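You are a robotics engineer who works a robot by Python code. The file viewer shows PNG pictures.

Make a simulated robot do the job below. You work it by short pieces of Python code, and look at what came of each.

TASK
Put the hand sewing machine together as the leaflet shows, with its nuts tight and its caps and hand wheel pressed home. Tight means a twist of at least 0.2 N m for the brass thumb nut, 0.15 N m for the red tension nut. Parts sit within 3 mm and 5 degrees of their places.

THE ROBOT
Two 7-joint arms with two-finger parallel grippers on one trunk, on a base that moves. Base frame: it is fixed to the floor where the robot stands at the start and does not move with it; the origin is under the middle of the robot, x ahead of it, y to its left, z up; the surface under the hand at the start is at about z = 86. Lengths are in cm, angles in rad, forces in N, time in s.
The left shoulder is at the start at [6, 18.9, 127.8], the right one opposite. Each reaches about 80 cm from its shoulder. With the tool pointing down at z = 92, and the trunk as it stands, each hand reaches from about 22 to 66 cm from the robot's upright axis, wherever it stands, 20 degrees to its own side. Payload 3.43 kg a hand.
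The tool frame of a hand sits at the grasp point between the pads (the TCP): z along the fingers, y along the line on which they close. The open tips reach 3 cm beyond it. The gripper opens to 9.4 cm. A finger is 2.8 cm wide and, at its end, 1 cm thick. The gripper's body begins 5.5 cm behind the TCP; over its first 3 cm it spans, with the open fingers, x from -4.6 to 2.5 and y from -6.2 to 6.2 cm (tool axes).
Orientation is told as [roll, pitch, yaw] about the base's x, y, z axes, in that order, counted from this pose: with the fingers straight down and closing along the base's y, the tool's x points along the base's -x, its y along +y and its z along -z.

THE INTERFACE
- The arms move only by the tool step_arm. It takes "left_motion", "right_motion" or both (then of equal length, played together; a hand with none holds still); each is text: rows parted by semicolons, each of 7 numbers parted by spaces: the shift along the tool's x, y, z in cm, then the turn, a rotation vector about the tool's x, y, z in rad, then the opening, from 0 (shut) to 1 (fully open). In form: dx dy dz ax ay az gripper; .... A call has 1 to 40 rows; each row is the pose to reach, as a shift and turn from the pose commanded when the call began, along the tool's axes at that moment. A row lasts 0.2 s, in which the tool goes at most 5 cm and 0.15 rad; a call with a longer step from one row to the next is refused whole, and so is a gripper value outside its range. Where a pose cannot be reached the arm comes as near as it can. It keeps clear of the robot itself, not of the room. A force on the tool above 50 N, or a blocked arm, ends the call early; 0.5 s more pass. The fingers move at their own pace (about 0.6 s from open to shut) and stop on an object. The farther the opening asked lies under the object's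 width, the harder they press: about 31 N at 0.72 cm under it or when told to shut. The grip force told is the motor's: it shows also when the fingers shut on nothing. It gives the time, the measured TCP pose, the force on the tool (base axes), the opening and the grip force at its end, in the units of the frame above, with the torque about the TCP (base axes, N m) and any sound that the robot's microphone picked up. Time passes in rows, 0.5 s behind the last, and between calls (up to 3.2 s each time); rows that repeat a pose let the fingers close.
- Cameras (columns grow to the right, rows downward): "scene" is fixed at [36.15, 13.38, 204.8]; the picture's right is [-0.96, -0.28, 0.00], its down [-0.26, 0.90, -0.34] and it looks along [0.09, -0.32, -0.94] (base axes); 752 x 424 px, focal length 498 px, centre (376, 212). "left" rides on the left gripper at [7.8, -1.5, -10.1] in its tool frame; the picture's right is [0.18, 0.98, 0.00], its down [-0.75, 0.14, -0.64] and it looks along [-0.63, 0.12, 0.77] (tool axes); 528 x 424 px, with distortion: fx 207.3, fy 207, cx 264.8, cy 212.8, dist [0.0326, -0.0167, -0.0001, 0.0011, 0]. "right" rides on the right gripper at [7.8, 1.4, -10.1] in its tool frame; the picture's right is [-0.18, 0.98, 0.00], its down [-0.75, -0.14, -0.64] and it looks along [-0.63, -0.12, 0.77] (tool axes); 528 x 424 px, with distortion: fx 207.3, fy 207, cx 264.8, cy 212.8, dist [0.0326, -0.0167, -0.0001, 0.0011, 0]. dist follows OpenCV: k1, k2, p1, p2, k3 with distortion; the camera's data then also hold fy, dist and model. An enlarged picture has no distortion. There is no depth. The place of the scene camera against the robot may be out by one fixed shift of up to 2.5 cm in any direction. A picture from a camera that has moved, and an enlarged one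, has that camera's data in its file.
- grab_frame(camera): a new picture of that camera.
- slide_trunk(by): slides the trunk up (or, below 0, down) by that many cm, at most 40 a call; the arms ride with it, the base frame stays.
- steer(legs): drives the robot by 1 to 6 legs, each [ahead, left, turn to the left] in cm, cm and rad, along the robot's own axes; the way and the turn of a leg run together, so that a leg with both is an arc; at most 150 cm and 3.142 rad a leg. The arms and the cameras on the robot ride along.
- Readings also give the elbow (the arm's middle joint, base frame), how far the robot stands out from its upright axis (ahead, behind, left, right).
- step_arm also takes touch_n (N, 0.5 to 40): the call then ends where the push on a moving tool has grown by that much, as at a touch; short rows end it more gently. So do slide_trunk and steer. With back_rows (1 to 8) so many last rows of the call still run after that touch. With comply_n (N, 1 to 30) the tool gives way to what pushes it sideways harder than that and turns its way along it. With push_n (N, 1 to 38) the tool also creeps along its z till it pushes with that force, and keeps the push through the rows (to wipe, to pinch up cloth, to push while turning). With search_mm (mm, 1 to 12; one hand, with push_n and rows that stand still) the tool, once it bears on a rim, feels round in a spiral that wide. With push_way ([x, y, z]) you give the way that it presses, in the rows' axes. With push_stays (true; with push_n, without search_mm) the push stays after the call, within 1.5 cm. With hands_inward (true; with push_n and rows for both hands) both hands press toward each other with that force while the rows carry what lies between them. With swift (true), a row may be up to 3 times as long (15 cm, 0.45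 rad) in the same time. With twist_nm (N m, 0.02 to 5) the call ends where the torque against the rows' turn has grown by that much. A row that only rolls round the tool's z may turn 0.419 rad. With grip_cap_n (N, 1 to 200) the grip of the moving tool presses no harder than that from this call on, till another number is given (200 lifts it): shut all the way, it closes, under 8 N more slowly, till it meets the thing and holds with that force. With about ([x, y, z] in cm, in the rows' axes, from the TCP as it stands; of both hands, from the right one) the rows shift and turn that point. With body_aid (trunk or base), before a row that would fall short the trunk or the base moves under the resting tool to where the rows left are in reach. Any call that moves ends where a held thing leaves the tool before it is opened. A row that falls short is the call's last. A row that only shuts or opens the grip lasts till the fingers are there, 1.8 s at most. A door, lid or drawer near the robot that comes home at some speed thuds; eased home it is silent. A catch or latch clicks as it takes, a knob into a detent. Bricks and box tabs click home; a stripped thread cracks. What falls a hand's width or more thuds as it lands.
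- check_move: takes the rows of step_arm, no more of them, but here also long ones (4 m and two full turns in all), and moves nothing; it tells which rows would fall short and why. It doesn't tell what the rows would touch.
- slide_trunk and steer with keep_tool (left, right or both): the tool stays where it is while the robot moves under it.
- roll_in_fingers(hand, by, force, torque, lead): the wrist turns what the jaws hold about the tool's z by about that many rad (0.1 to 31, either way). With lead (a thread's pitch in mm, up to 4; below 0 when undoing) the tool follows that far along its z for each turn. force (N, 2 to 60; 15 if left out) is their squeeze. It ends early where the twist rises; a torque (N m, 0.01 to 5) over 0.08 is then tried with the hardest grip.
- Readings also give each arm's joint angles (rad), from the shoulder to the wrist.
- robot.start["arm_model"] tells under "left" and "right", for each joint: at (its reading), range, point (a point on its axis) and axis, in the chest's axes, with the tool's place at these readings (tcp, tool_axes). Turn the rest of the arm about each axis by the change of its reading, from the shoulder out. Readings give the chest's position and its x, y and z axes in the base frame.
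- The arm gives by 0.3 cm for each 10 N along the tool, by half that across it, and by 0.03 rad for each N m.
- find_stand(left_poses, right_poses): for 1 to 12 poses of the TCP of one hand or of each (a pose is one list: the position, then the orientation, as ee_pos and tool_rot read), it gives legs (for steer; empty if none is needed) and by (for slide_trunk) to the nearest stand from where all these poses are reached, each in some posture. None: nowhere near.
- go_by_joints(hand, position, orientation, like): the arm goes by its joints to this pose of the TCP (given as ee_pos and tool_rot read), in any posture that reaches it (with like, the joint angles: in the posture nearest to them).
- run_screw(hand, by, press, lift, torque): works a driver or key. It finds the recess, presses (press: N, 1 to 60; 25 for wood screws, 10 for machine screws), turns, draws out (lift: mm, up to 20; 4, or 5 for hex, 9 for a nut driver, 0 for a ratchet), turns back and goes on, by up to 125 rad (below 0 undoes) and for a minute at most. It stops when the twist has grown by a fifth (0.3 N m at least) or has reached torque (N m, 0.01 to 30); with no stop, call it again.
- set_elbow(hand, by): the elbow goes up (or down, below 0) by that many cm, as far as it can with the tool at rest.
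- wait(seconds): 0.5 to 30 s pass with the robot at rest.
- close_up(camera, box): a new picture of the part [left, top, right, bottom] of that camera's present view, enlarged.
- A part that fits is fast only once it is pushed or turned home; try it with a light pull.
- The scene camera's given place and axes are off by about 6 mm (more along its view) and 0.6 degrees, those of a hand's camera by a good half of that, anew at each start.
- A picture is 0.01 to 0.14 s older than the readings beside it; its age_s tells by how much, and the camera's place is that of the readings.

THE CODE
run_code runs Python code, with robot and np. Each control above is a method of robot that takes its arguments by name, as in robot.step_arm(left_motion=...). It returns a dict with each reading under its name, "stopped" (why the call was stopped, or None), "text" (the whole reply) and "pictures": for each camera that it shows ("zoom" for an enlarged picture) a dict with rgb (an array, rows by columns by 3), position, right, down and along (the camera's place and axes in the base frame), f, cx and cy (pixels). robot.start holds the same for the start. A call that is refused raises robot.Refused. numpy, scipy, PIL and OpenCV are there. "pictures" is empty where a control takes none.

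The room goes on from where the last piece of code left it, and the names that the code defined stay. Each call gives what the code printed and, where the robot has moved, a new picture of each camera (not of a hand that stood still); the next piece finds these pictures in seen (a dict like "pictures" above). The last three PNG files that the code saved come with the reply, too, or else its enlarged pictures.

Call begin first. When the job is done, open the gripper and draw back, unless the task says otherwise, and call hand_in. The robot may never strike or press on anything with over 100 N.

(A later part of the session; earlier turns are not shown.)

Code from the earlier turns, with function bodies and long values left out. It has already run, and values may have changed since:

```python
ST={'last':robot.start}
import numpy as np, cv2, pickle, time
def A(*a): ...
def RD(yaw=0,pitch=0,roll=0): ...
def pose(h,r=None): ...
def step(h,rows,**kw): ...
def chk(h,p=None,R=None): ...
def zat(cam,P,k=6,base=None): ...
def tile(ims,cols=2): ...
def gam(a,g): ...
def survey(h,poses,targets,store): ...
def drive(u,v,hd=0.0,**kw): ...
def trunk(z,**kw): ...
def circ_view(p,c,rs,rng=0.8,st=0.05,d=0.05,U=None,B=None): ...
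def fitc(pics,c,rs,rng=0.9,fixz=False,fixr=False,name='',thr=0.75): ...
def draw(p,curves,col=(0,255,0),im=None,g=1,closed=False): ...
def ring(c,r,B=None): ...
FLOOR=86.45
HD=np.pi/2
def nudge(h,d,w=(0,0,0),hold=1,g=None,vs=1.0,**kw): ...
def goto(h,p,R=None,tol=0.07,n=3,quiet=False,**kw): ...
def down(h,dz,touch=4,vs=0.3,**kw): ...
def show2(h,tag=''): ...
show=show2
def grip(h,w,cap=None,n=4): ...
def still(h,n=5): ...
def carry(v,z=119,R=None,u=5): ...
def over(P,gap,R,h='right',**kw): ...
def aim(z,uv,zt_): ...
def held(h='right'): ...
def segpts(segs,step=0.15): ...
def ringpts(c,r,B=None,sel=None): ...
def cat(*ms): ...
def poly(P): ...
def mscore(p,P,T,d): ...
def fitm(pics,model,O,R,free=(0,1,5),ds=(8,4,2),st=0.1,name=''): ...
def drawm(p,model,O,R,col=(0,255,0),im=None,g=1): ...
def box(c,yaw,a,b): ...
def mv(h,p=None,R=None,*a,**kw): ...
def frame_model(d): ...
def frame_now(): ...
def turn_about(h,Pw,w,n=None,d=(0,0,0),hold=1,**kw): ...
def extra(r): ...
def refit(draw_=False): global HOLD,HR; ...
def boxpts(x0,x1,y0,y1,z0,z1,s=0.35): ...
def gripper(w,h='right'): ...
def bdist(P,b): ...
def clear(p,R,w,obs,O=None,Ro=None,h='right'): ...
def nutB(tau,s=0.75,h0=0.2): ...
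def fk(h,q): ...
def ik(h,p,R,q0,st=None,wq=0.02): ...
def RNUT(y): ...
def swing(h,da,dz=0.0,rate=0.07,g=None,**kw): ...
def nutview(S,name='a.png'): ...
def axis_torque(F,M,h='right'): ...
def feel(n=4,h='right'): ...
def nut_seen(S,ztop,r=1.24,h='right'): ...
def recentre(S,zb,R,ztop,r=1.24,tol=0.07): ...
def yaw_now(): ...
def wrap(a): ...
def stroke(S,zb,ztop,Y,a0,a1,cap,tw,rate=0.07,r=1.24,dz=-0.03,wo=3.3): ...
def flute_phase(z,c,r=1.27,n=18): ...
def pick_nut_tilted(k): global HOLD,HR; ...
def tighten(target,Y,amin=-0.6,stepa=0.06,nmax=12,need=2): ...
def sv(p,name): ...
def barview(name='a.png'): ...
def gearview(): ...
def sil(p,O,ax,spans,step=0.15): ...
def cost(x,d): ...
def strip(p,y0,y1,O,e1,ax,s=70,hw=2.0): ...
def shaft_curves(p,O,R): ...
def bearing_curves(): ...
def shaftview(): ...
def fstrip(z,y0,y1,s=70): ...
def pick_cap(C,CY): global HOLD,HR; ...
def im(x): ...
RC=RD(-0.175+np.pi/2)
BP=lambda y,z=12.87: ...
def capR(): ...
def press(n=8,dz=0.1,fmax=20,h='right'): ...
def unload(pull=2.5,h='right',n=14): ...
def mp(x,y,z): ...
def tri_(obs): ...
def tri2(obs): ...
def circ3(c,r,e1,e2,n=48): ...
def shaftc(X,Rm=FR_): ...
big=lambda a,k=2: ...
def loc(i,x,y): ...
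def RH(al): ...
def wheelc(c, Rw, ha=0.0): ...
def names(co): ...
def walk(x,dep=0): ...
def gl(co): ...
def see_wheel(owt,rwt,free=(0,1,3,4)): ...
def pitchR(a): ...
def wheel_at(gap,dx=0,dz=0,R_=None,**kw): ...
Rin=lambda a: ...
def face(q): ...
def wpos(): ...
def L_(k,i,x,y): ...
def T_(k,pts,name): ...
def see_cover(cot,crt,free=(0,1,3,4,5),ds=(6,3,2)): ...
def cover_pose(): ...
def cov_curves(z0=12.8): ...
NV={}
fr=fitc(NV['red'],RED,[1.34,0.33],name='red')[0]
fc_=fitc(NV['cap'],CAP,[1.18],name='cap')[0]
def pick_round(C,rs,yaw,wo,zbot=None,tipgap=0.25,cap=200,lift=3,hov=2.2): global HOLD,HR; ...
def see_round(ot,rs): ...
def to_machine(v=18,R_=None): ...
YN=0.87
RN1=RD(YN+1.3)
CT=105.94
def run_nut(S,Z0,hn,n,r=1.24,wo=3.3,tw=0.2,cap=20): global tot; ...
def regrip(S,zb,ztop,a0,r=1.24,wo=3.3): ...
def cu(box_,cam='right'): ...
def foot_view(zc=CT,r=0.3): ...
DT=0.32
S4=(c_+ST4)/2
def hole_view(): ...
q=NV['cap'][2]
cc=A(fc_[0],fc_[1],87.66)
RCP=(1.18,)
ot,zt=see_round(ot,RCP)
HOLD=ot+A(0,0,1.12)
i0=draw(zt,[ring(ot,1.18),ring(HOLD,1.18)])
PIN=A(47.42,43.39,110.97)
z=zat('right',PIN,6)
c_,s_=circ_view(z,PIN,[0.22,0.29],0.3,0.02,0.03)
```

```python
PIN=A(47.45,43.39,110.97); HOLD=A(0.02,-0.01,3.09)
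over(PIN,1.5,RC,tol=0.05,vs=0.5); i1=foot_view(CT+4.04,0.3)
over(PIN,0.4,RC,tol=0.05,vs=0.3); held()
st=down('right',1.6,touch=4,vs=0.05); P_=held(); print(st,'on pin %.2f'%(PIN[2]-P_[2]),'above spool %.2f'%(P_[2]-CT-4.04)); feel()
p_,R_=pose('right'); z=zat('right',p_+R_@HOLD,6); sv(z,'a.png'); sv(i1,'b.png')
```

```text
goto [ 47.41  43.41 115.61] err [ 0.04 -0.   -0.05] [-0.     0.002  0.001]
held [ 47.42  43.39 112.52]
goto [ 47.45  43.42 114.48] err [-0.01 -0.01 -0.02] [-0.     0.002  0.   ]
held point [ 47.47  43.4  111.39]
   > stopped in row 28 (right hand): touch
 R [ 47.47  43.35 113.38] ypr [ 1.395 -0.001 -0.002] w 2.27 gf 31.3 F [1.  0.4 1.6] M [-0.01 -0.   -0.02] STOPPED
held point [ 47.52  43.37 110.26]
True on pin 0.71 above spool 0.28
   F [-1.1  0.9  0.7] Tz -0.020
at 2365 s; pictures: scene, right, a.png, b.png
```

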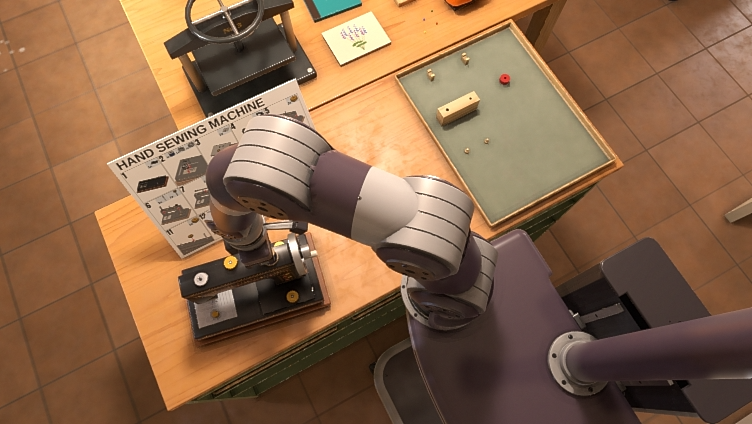

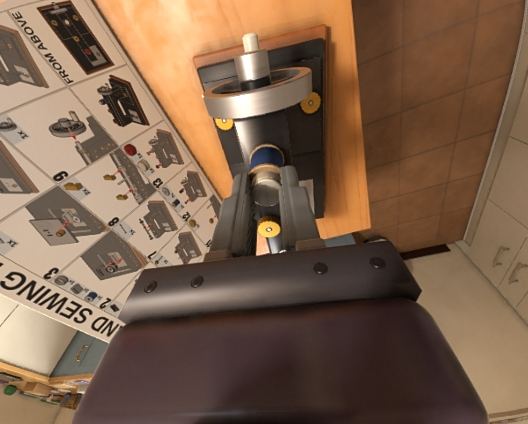

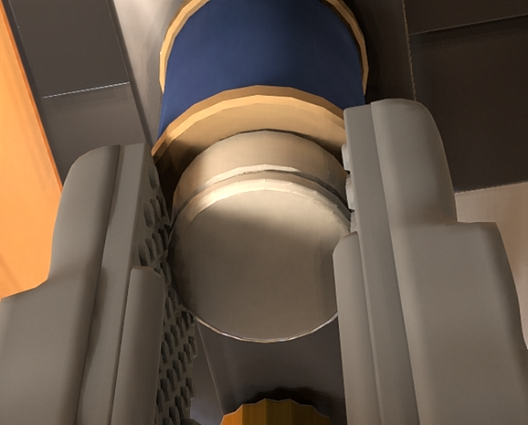

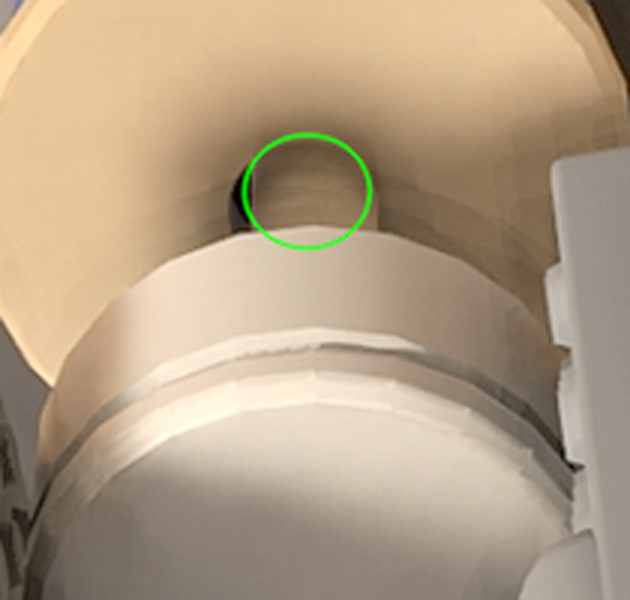

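```python
r=press(12,0.1,14); P_=held(); print('on pin %.2f'%(PIN[2]-P_[2]),'above spool %.2f'%(P_[2]-CT-4.04))
p_,R_=pose('right'); z2=zat('right',p_+R_@HOLD,6); sv(tile([z.rgb,z2.rgb]),'a.png')
```

```text
z 113.38 [47.48 43.36] F [-0.3 -0.9  3.9] M [-0.    0.01 -0.03] w 2.27 []
  z 113.37 [47.47 43.35] F [-0.6  0.4  6.9] M [ 0.   -0.03  0.  ] w 2.27 []
  z 113.37 [47.47 43.35] F [-0.1  0.6  5.4] M [-0.01 -0.06  0.  ] w 2.27 []
   > heard: snap
  z 113.37 [47.47 43.36] F [-1.  -1.4  9.7] M [-0.01 -0.01 -0.03] w 2.27 ['heard: snap']
  z 113.37 [47.46 43.36] F [-0.8  0.3 11.4] M [ 0.   -0.01 -0.03] w 2.27 []
  z 113.37 [47.47 43.36] F [-1.1 -0.5 16.4] M [-0.11 -0.01  0.03] w 2.27 []
held point [ 47.53  43.39 110.26]
on pin 0.71 above spool 0.28
at 2371 s; pictures: scene, a.png
```

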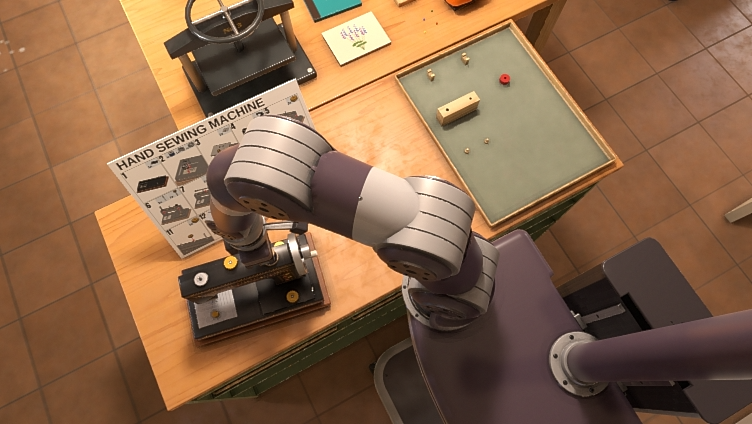

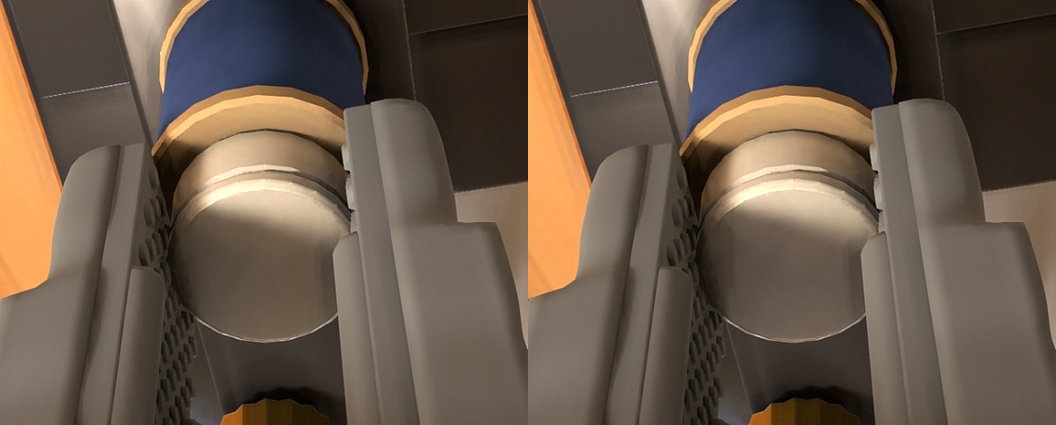

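```python
unload(2.0)
nudge('right',[0,0,-0.1],vs=0.1)
grip('right',3.8); nudge('right',[0,0,6],vs=0.8)
sv(zat('right',A(PIN[0],PIN[1],110),5),'b.png')
carry(-47,R=RD(0.8)); trunk(129)
RRD=(1.34,0.33)
ot=pick_round(fr,RRD,0.8,3.9,tipgap=0.4,hov=2.4,lift=3)
```

```text
z 113.37 F [-0.3 -0.4  9.6]
  z 113.38 F [-0.6  0.5  6.1]
  z 113.38 F [-0.3  1.7  3.9]
  z 113.47 F [-1.   1.3  2.6]
  z 113.47 F [0.7 1.  1. ]
  z 113.47 F [-2.6  0.4 -1.1]
  z 113.47 F [-3.2  1.6 -2.6]
grip R [ 47.5   43.34 113.48] ypr [ 1.395 -0.001 -0.002] w 3.74 gf 0.1 F [ 0.1  0.  -0.2] M [-0.01  0.01  0.01] 
stand [  4.9 -46.9 137.9] 1.567 
trunk 129.4 
goto [ 69.88 -31.49  92.22] err [-0.   -0.08  0.  ] [ 0.002  0.001 -0.003]
seen [ 69.85 -31.49  88.15] 0.6298866
goto [ 69.82 -31.44  91.12] err [ 0.03 -0.05  0.1 ] [-0.003  0.004 -0.003]
 R [ 69.8  -31.4   89.97] ypr [ 0.803 -0.005  0.001] w 3.85 gf 0.0 F [ 0.5 -0.5  0.7] M [-0.02  0.01  0.  ] 
goto [ 69.94 -31.47  89.83] err [-0.09 -0.02 -0.01] [-0.003  0.001 -0.005]
in tool [0.08 0.09 1.69] 0.6244766
grip R [ 69.96 -31.51  89.88] ypr [ 0.805 -0.003  0.002] w 2.65 gf 30.9 F [-0.4  0.1  0.9] M [ 0.01 -0.01 -0.03] 
 R [ 69.96 -31.55  92.71] ypr [ 0.805 -0.003  0.002] w 2.65 gf 31.2 F [-0.3 -0.1 -0.5] M [-0.01  0.03  0.  ] 
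top in tool [0.09 0.   1.68] 0.60556525
HOLD [0.087 0.    3.374]
at 2404 s; pictures: scene, right, left, b.png, a.png
```

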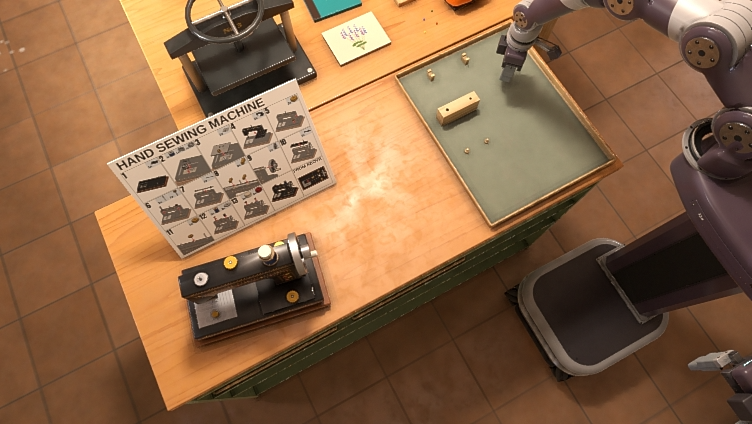

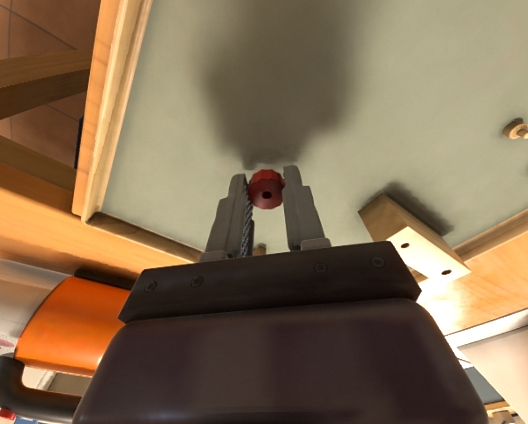

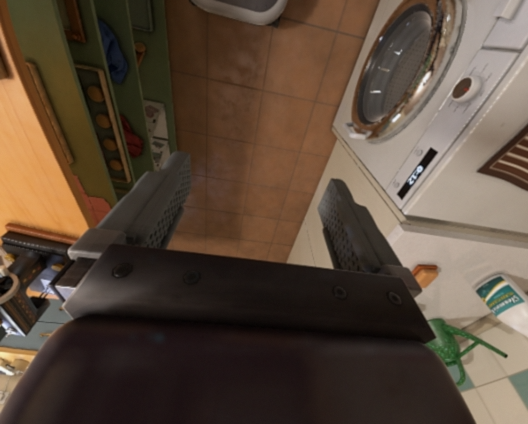

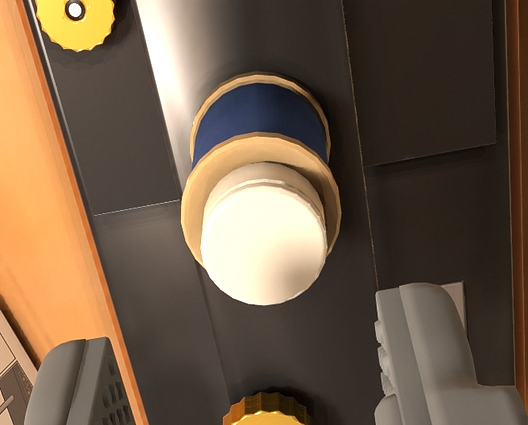

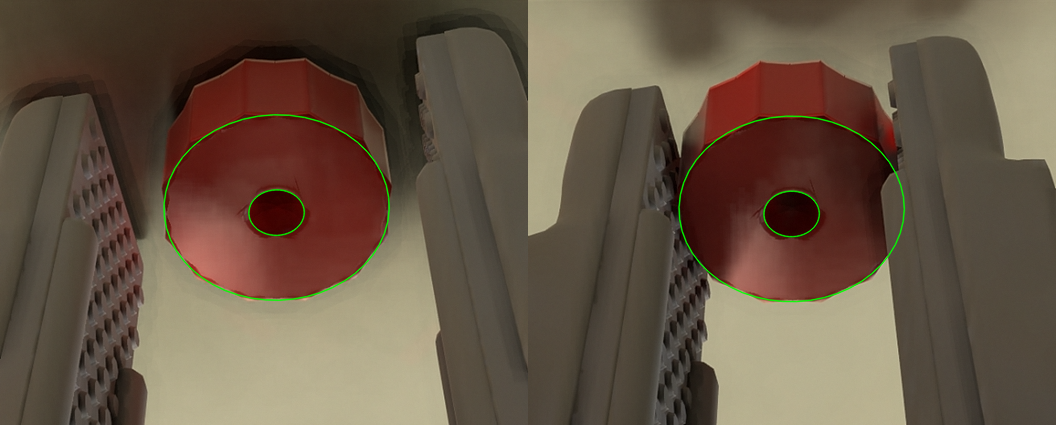

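```python
to_machine(24)
ot,zt=see_round(ot,RRD); HOLD=ot+A(0,0,1.70)
over(S4,3.2,RN1)
z=zat('right',S4,6); c_,s_=circ_view(z,S4,[0.2],0.3,0.02,0.03); print(c_,s_,S4)
sv(draw(z,[ring(c_,0.2),ring(A(c_[0],c_[1],CT+0.75),1.22)]),'a.png'); print([l for l in ST['last']['text'].split('\n') if 'allow' in l])
```

```text
trunk 137.6 
stand [  5.   22.7 137.6] 1.564 
(array([  4.993,  22.724, 137.6  ]), np.float64(1.5641127442944536))
top in tool [0.07 0.   1.68] 0.59972143
goto [ 49.76  57.01 114.62] err [-0.02  0.23  0.1 ] [-0.008 -0.003  0.005]
[ 49.773  57.04  108.146] 0.41788718 [ 49.773  57.18  108.146]
["right joints allow a turn about the tool's z of: [4.189, -1.571]"]
at 2418 s; pictures: scene, right, left, a.png
```

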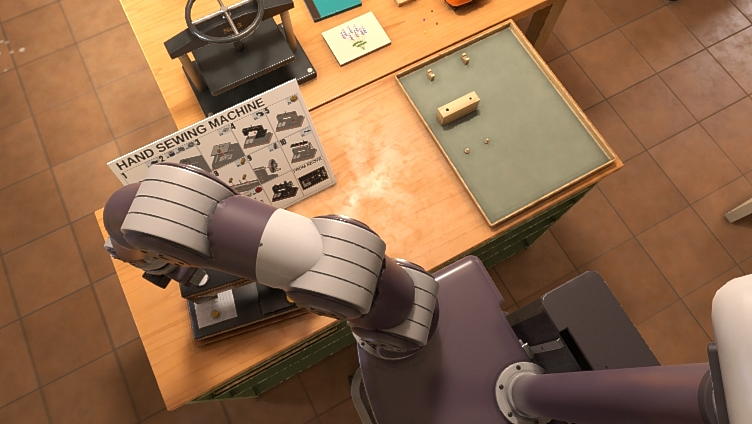

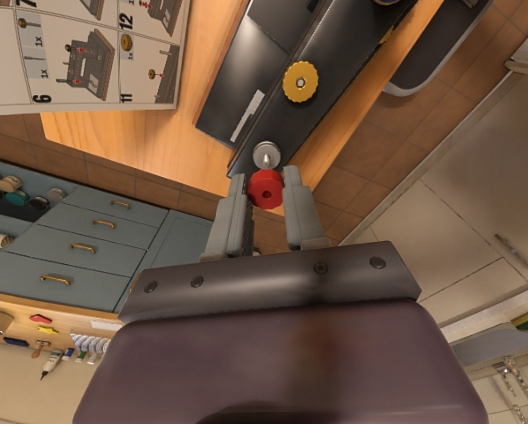

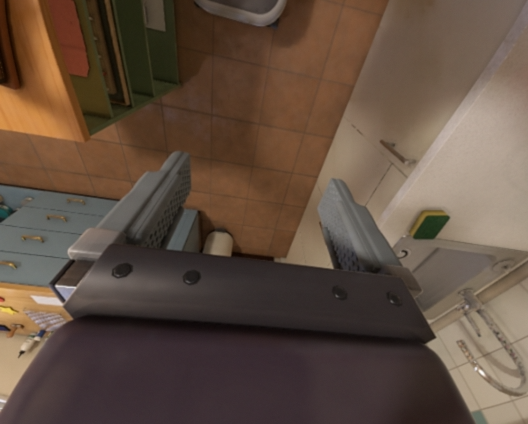

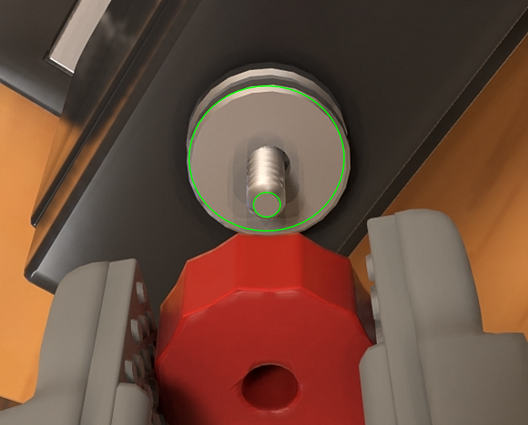

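```python
def rel_stud():
    z=zat('right',S4,6); c_,s_=circ_view(z,S4,[0.2],0.3,0.02,0.03); p_,R_=z.tp; e=c_-(p_+R_@HOLD); print('stud - nut',e.round(2),s_); return e
e=rel_stud()
if np.abs(e[:2]).max()>0.04: nudge('right',[e[0],e[1],-0.2],vs=0.1,hold=2); e=rel_stud()
if np.abs(e[:2]).max()>0.04: nudge('right',[e[0],e[1],0],vs=0.1,hold=2); e=rel_stud()
nudge('right',[0,0,e[2]+0.45],vs=0.3,hold=2); held()
st=down('right',1.9,touch=4,vs=0.06); P_=held(); print(st,'above cover %.2f'%(P_[2]-CT), 'on stud %.2f'%(S4[2]-P_[2])); feel()
z=zat('right',P_+A(0,0,1.0),6); sv(z,'a.png')
```

```text
stud - nut [-0.01  0.06 -3.1 ] 0.42834982
stud - nut [ 0.2  -0.35 -2.98] 0.45818672
stud - nut [-0.14  0.32 -3.  ] 0.42982653
held point [ 50.06  56.78 108.63]
   > stopped in row 10 (right hand): touch
 R [ 49.83  56.76 111.6 ] ypr [ 2.164  0.001 -0.007] w 2.65 gf 30.3 F [1.3 0.2 0.5] M [0.04 0.01 0.02] STOPPED
held point [ 49.94  56.76 108.21]
True above cover 2.27 on stud -0.06
   F [ 0.2 -0.2  1.3] Tz -0.000
at 2426 s; pictures: scene, right, a.png
```

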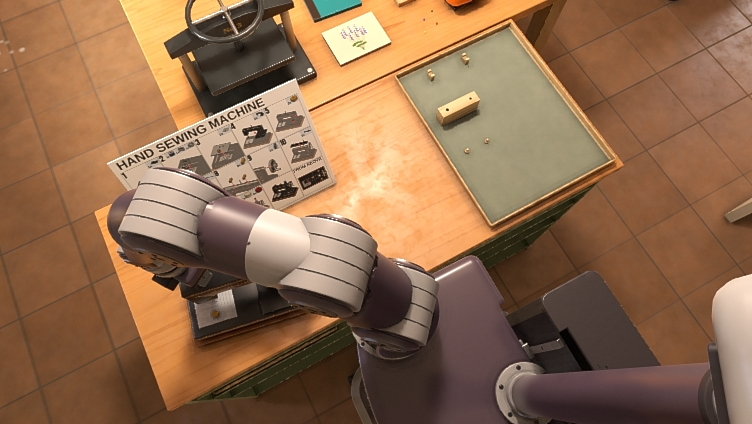

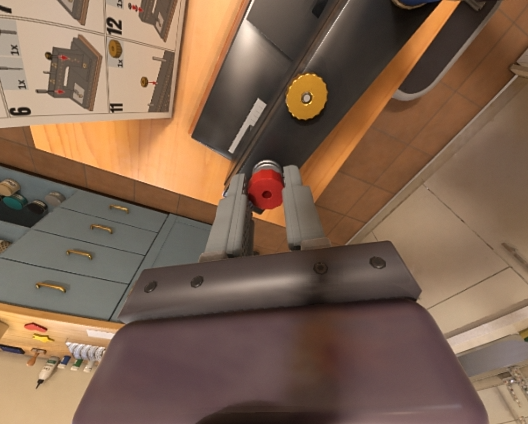

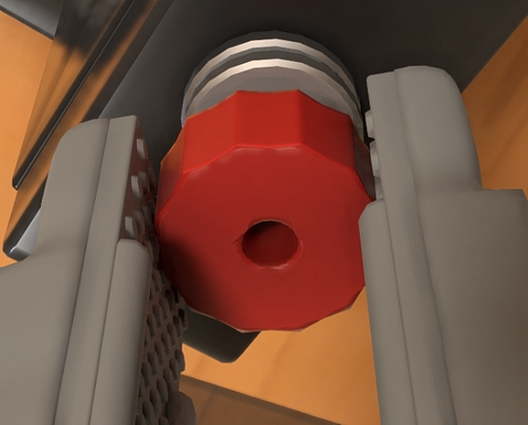

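```python
nudge('right',[0,0,1.0],vs=0.3)
S4=A(49.77,57.16,108.146)
over(S4,3.3,RN1,tol=0.05,vs=0.5)
ot2,zt=see_round(ot,RRD)
z=zat('right',S4,6); p_,R_=z.tp; Hb=p_+R_@HOLD; print(Hb)
sv(big(draw(z,[ring(A(Hb[0],Hb[1],S4[2]),0.2),ring(A(Hb[0],Hb[1],CT+0.75),1.22)])[50:300,140:400],4),'a.png')
```

```text
goto [ 49.81  57.19 114.76] err [-0.08  0.03  0.06] [-0.004 -0.002  0.004]
top in tool [0.09 0.   1.68] 0.5493588
[ 49.846  57.146 111.383]
at 2431 s; pictures: scene, right, a.png
```

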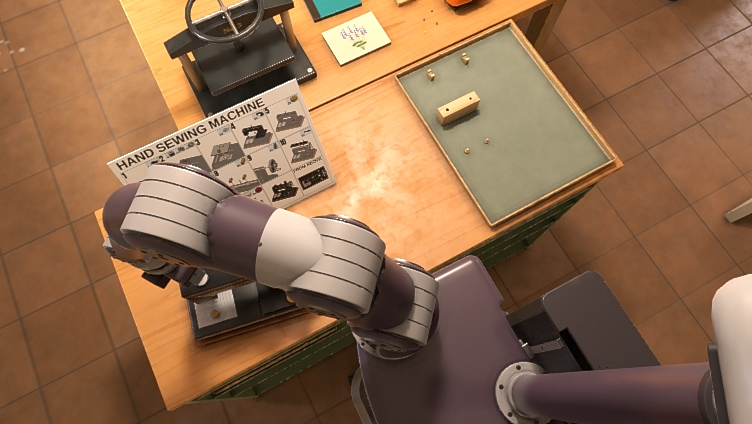

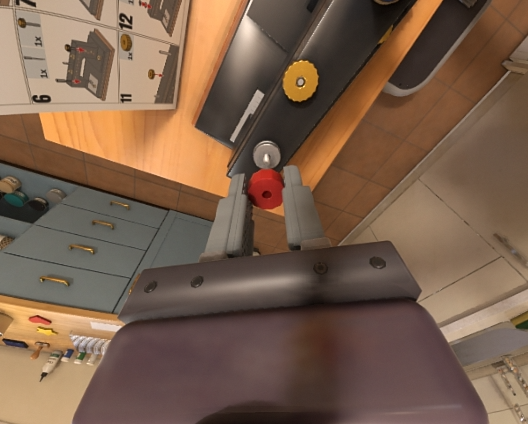

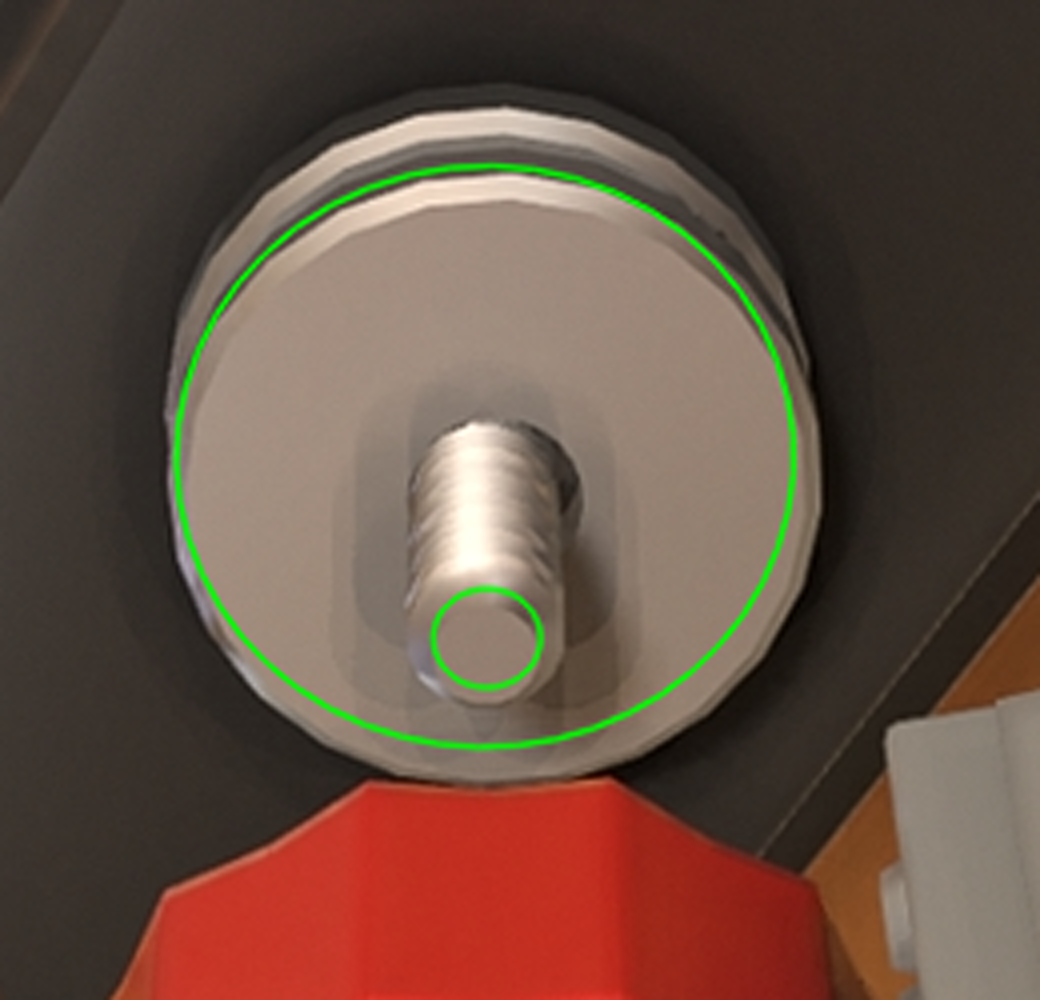

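```python
nudge('right',[-0.03,0.04,-2.75],vs=0.3,hold=2); held()
st=down('right',2.0,touch=4,vs=0.06); P_=held(); print(st,'above cover %.2f'%(P_[2]-CT), 'on stud %.2f'%(S4[2]-P_[2])); feel()
z=zat('right',P_+A(0,0,1.0),6); sv(z,'a.png')
```

```text
held point [ 49.8   57.15 108.64]
   > stopped in row 28 (right hand): touch
 R [ 49.71  57.31 110.43] ypr [ 2.166 -0.005 -0.001] w 2.65 gf 31.2 F [-0.6  2.1 -2.6] M [-0.    0.06  0.02] STOPPED
held point [ 49.71  57.24 107.06]
True above cover 1.12 on stud 1.09
   F [-3.   2.5 -1.1] Tz 0.021
at 2440 s; pictures: scene, right, a.png
```

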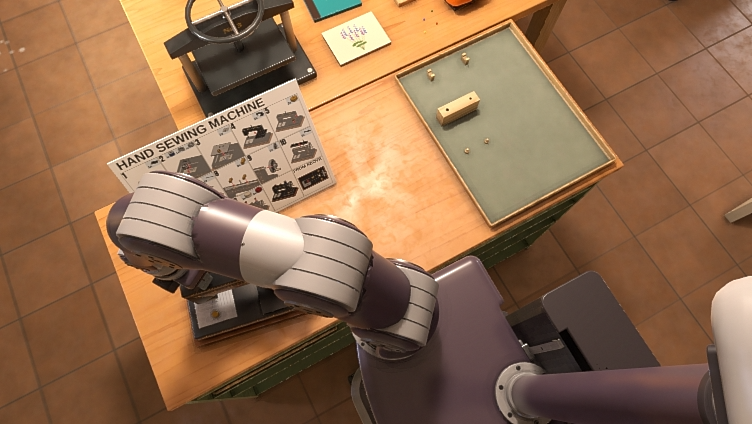

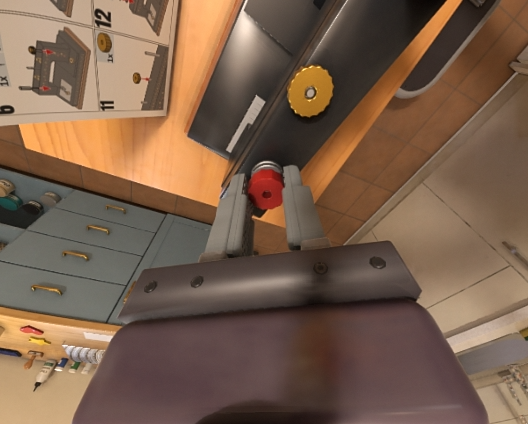

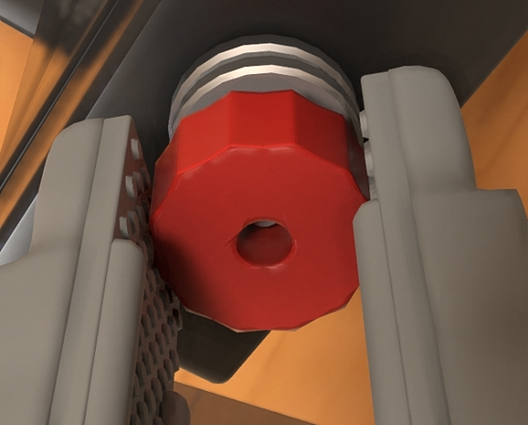

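```python
nudge('right',[-0.04,0.035,0],vs=0.1,hold=2); feel()
r=press(4,0.08,3); P_=held(); Z0=P_[2]; print(Z0-CT)
nudge('right',[0,0,0.06],vs=0.1,hold=1)
y0=yaw_now()
rr=swing('right',-2.6,dz=-0.04,rate=0.07,twist_nm=0.15); tot=abs(wrap(yaw_now()-y0)); feel(); held(); print('turned',tot,rr['stopped'])
shots=[]; HOLD=A(0.0,0,3.37); S4=A(49.76,57.18,108.146)
if not rr['stopped']: done=run_nut(S4,Z0,1.70,3,r=1.34,wo=3.6,tw=0.15)
sv(tile([q.rgb for q in shots],3),'a.png')
```

```text
F [-0.6  0.9  2.1] Tz 0.040
  z 110.43 [49.71 57.31] F [0.1 1.6 1.1] M [0.04 0.03 0.  ] w 2.65 []
  z 110.42 [49.71 57.31] F [0.1 1.4 4.8] M [-0.01 -0.01  0.  ] w 2.65 []
held point [ 49.72  57.23 107.05]
1.106650855167942
   F [ 2.7 -0.2  1.4] Tz -0.049
held point [ 49.85  57.21 107.02]
turned 2.6000000000000005 None
nut [49.78 57.3 ] s 0.56 w 2.71 turned -2.70 F [ 1.3 -3.8  0.7] Tz 0.02 
   total turns 0.84
nut [49.88 57.18] s 0.57 w 2.60 turned -2.70 F [-0.7  0.6 -0.2] Tz -0.00 
   total turns 1.27
nut [49.78 57.33] s 0.54 w 2.66 turned -2.70 F [ 2.6 -1.2  0.6] Tz 0.02 
   total turns 1.70
at 2501 s; pictures: scene, right, a.png
```

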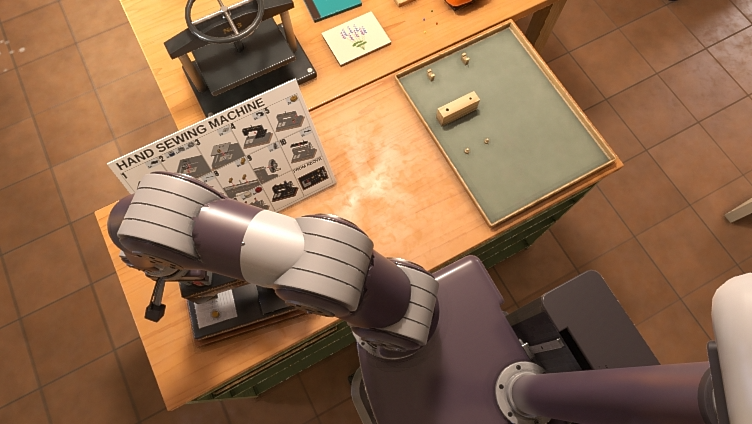

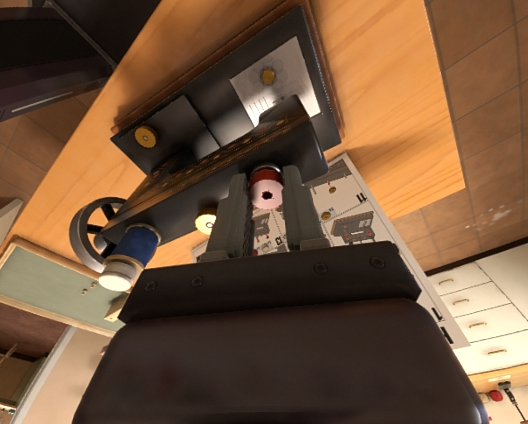

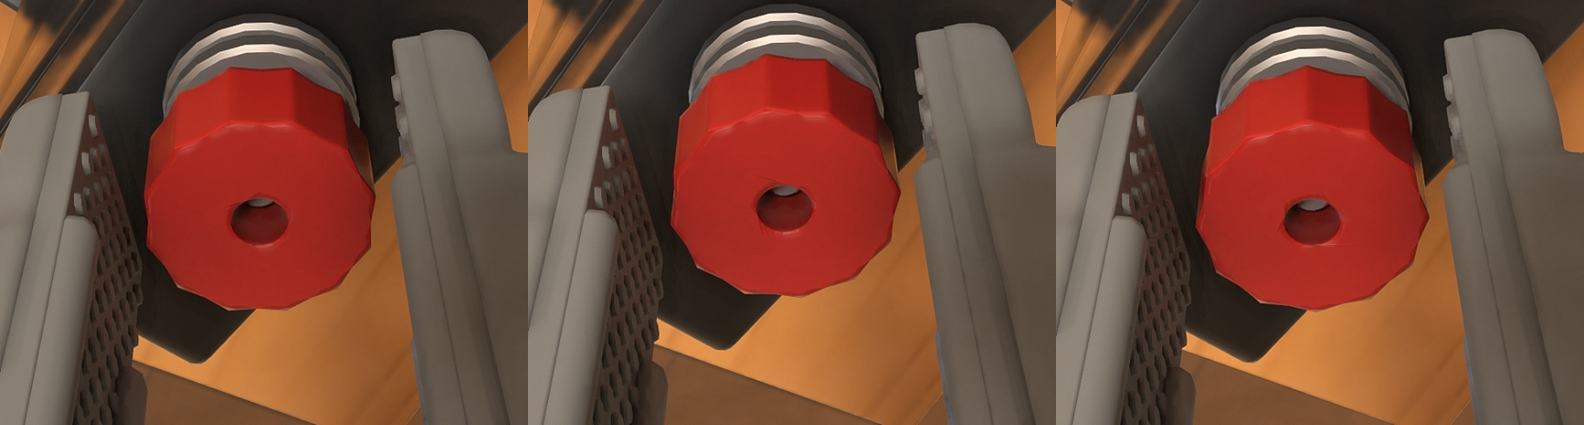

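```python
S4=A(49.79,57.22,108.146)
done=run_nut(S4,Z0,1.70,8,r=1.34,wo=3.6,tw=0.15); print(done,tot/2/np.pi)
sv(tile([q.rgb for q in shots[-6:]],3),'a.png')
```

```text
nut [49.76 57.24] s 0.56 w 2.71 turned -2.70 F [-1.8 -1.9  0.4] Tz -0.00 
   total turns 2.13
nut [49.84 57.22] s 0.55 w 2.69 turned -2.70 F [ 1.8 -3.9  0.6] Tz 0.02 
   total turns 2.56
nut [49.74 57.2 ] s 0.57 w 2.57 turned -2.70 F [ 0.5 -4.2  0.4] Tz 0.07 
   total turns 2.99
   > stopped in row 4 (right hand): the torque grew by the amount asked; the commanded pose is now the measured one
nut [49.72 57.27] s 0.55 w 2.67 turned -0.20 F [0.4 2.  1.4] Tz -0.05 STOP
   total turns 3.02
True 3.0233072989736436
at 2559 s; pictures: scene, right, a.png
```

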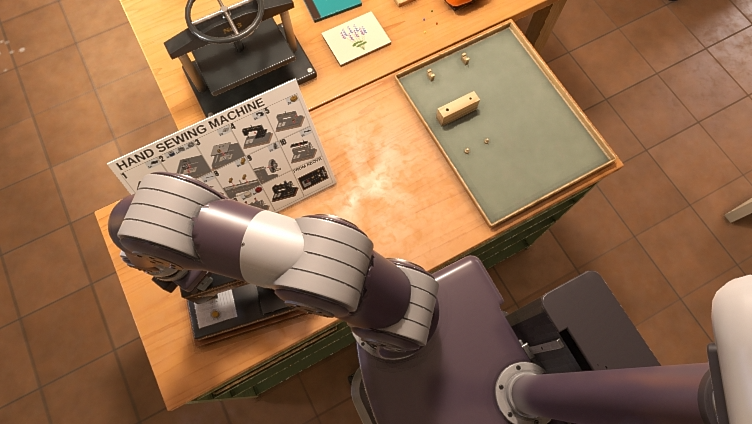

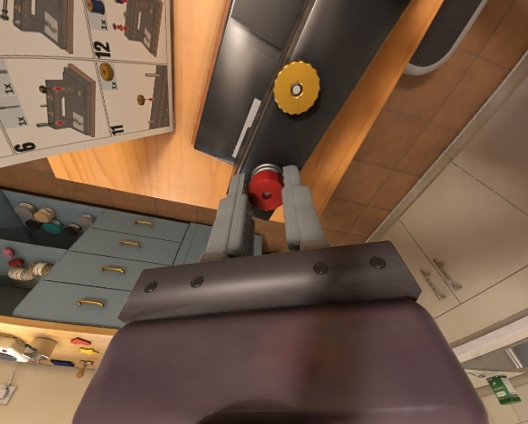

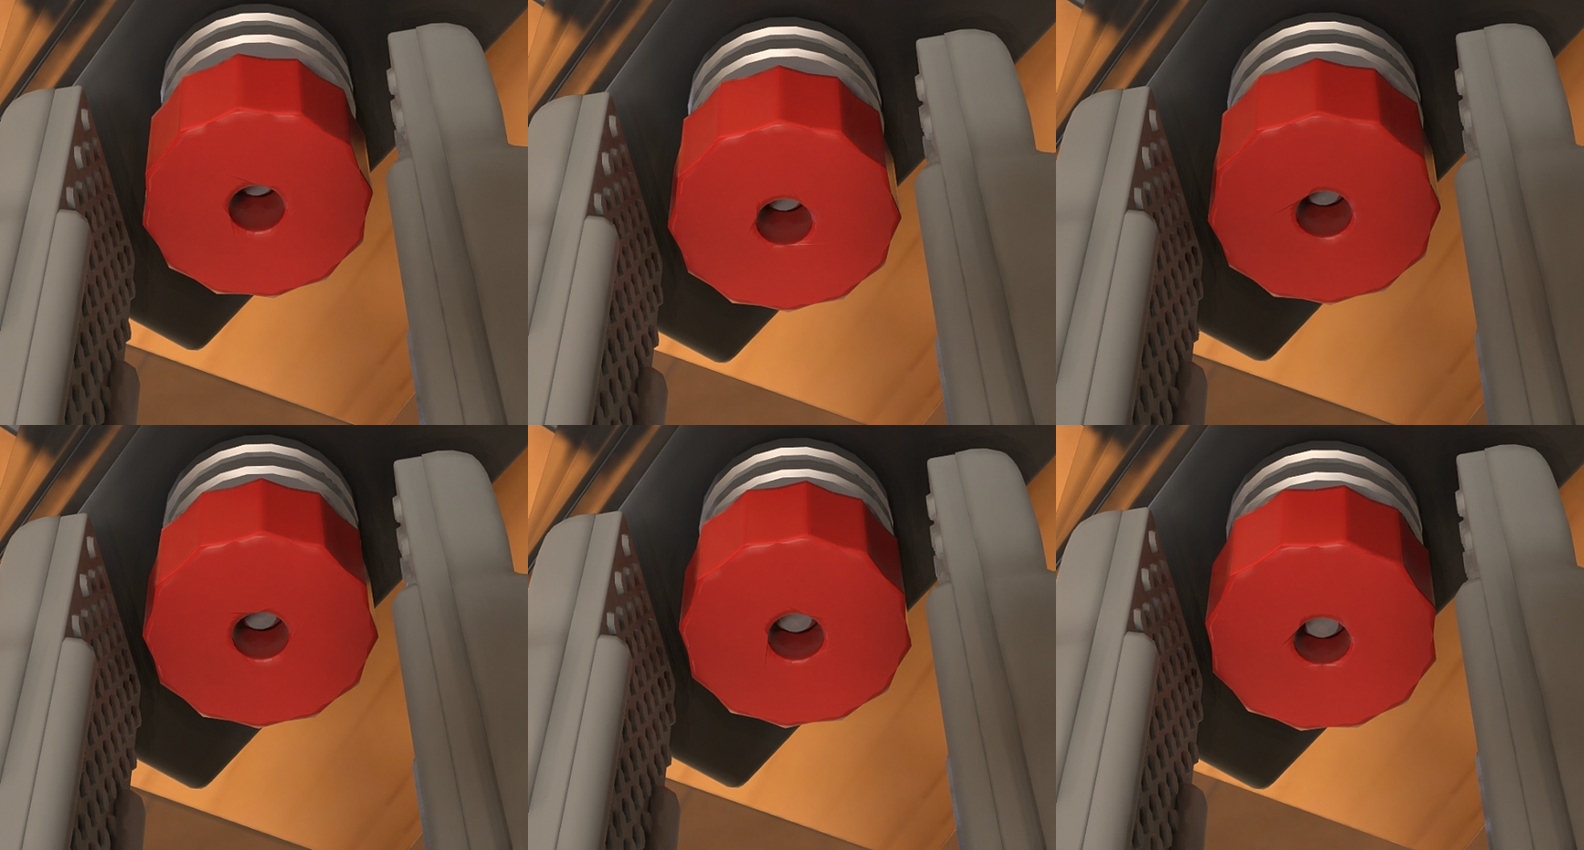

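```python
step('right',[[0,0,0,0,0,0,0]]*2,grip_cap_n=200); show('right'); feel()
zA=zat('right',A(S4[0],S4[1],Z0-0.3+1.7),6)
ok=tighten(0.235,YN,amin=-0.9,stepa=0.06,nmax=30,need=3); print(ok)
zB=zat('right',A(S4[0],S4[1],Z0-0.3+1.7),6); sv(tile([zA.rgb,zB.rgb]),'a.png')
```

```text
R [ 49.79  57.15 110.21] ypr [ 2.023 -0.003 -0.009] w 2.58 gf 29.9 F [0.6 2.3 0.5] M [-0.01 -0.01 -0.01] 
   F [0.1 1.1 2.2] Tz -0.020
   turned -0.051 Tz 0.130 F [-0.1  1.5 -0.2] w 2.57
   turned -0.113 Tz 0.100 F [0.5 0.2 0.6] w 2.57
   turned -0.173 Tz 0.110 F [ 0.5  1.8 -0.6] w 2.57
   turned -0.235 Tz 0.160 F [-0.1  0.9  0.5] w 2.57
   turned -0.293 Tz 0.180 F [-1.5 -0.1  1.1] w 2.57
   turned -0.350 Tz 0.180 F [0.3 1.  0.1] w 2.57
   turned -0.413 Tz 0.200 F [-0.9  0.9  1.1] w 2.57
   turned -0.475 Tz 0.160 F [-0.   1.6 -0.9] w 2.57
   turned -0.530 Tz 0.130 F [ 0.3 -0.6 -0.3] w 2.57
   turned -0.591 Tz 0.200 F [0.1 1.3 0.1] w 2.57
   turned -0.657 Tz 0.190 F [-0.2  1.1 -0.6] w 2.57
   turned -0.716 Tz 0.190 F [-0.6  0.2  1.5] w 2.57
   turned -0.775 Tz 0.210 F [0.4 1.3 0.1] w 2.57
   turned -0.833 Tz 0.210 F [0.4 0.1 0. ] w 2.57
   turned -0.888 Tz 0.210 F [-0.9  0.1 -0.2] w 2.57
   turned -0.950 Tz 0.190 F [0.1 0.6 0. ] w 2.57
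   turned -1.014 Tz 0.230 F [-0.1 -0.1  1. ] w 2.57
   turned -1.069 Tz 0.250 F [-1.6  0.1  1.6] w 2.57
   turned -1.131 Tz 0.160 F [0.8 0.6 0.6] w 2.57
   turned -1.194 Tz 0.260 F [ 2.6 -1.  -0.3] w 2.57
   turned -1.251 Tz 0.350 F [0.4 1.  0.9] w 2.57
True
at 2586 s; pictures: scene, right, a.png
```

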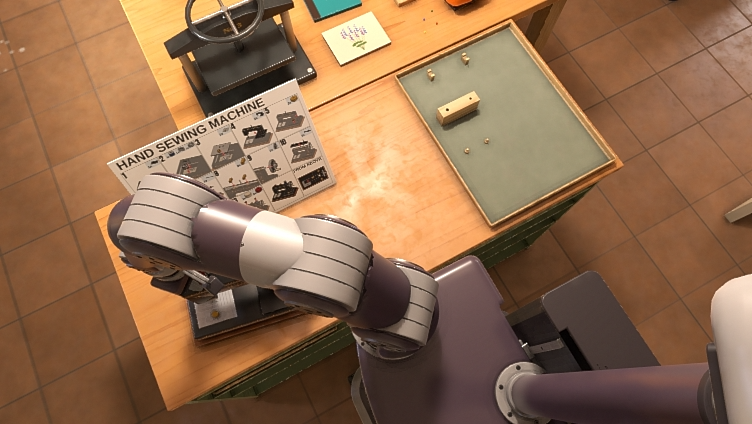

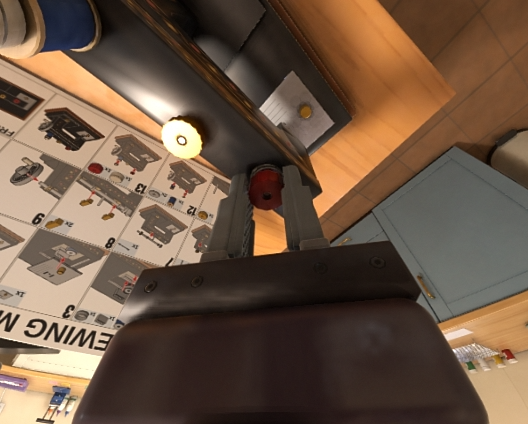

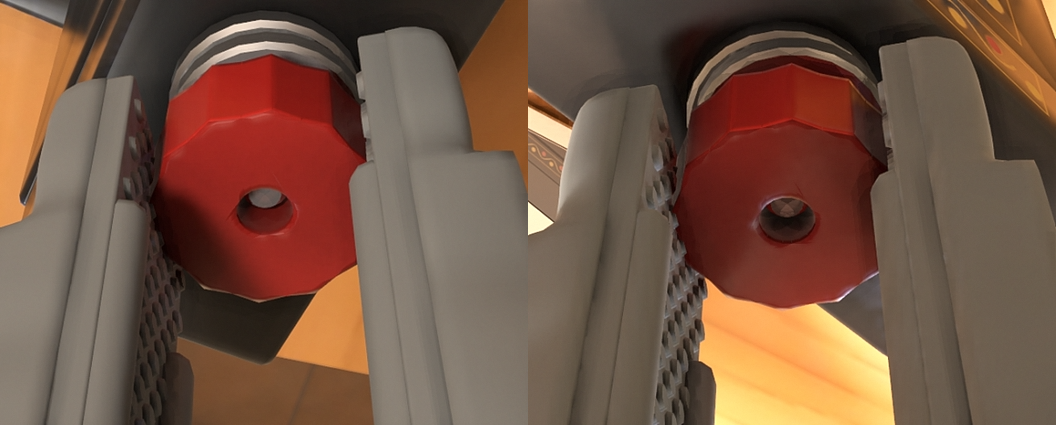

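```python
swing('right',0.004,rate=0.012); feel()
grip('right',4.2); nudge('right',[0,0,9],vs=0.8); grip('right',9.4)
FV={}
tg={'red':(mp(0,14.8,16.5),5),'brass':(mp(1.2,8.4,15.5),5),'spool':(mp(0,0.8,18),4),'wheel':(mp(0,-4.5,12.85),3),'plate':(mp(-3,16,0),3.5),'nut':(mp(-5.95,0,1.5),5)}
poses=[(mp(-11,15,22),RD(-0.175,-0.3)),(mp(-11,7,24),RD(-0.175,-0.3)),(mp(-11,-2,24),RD(-0.175,-0.3))]
mv('right',mp(-11,15,28),RD(-0.175))
for p_,R_ in poses: print(chk('right',p_,R_)[:80])
survey('right',poses,tg,FV); print({k:len(v) for k,v in FV.items()})
up=lambda q: np.ascontiguousarray(gam(q.rgb,0.75)[::-1,::-1])
sv(tile([up(FV['red'][0]),up(FV['brass'][1]),up(FV['spool'][-1]),up(FV['wheel'][-1]),up(FV['plate'][0]),up(FV['nut'][-1])],3),'a.png')
sv(big(up(FV['base'][1])),'b.png')
```

```text
F [-0.6  0.1 -0.6] Tz 0.060
grip R [ 49.8   57.22 110.21] ypr [ 0.764  0.    -0.004] w 4.18 gf 0.0 F [ 0.6  0.4 -0.1] M [ 0.    0.   -0.03] 
grip R [ 49.69  57.14 119.1 ] ypr [ 0.764  0.    -0.004] w 9.4 gf 0.0 F [ 0.1 -0.5  0.3] M [ 0.   -0.01 -0.01] 
 R [ 39.01  59.23 119.1 ] ypr [-0.176 -0.008 -0.   ] w 9.4 gf 0.2 F [-0.5 -0.8  0.1] M [-0.01 -0.    0.01] 
every row is in reach
every row is in reach
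every row is in reach
{'red': 3, 'brass': 3, 'spool': 3, 'wheel': 3, 'plate': 3, 'nut': 3, 'base': 3}
at 2598 s; pictures: scene, right, a.png, b.png
```

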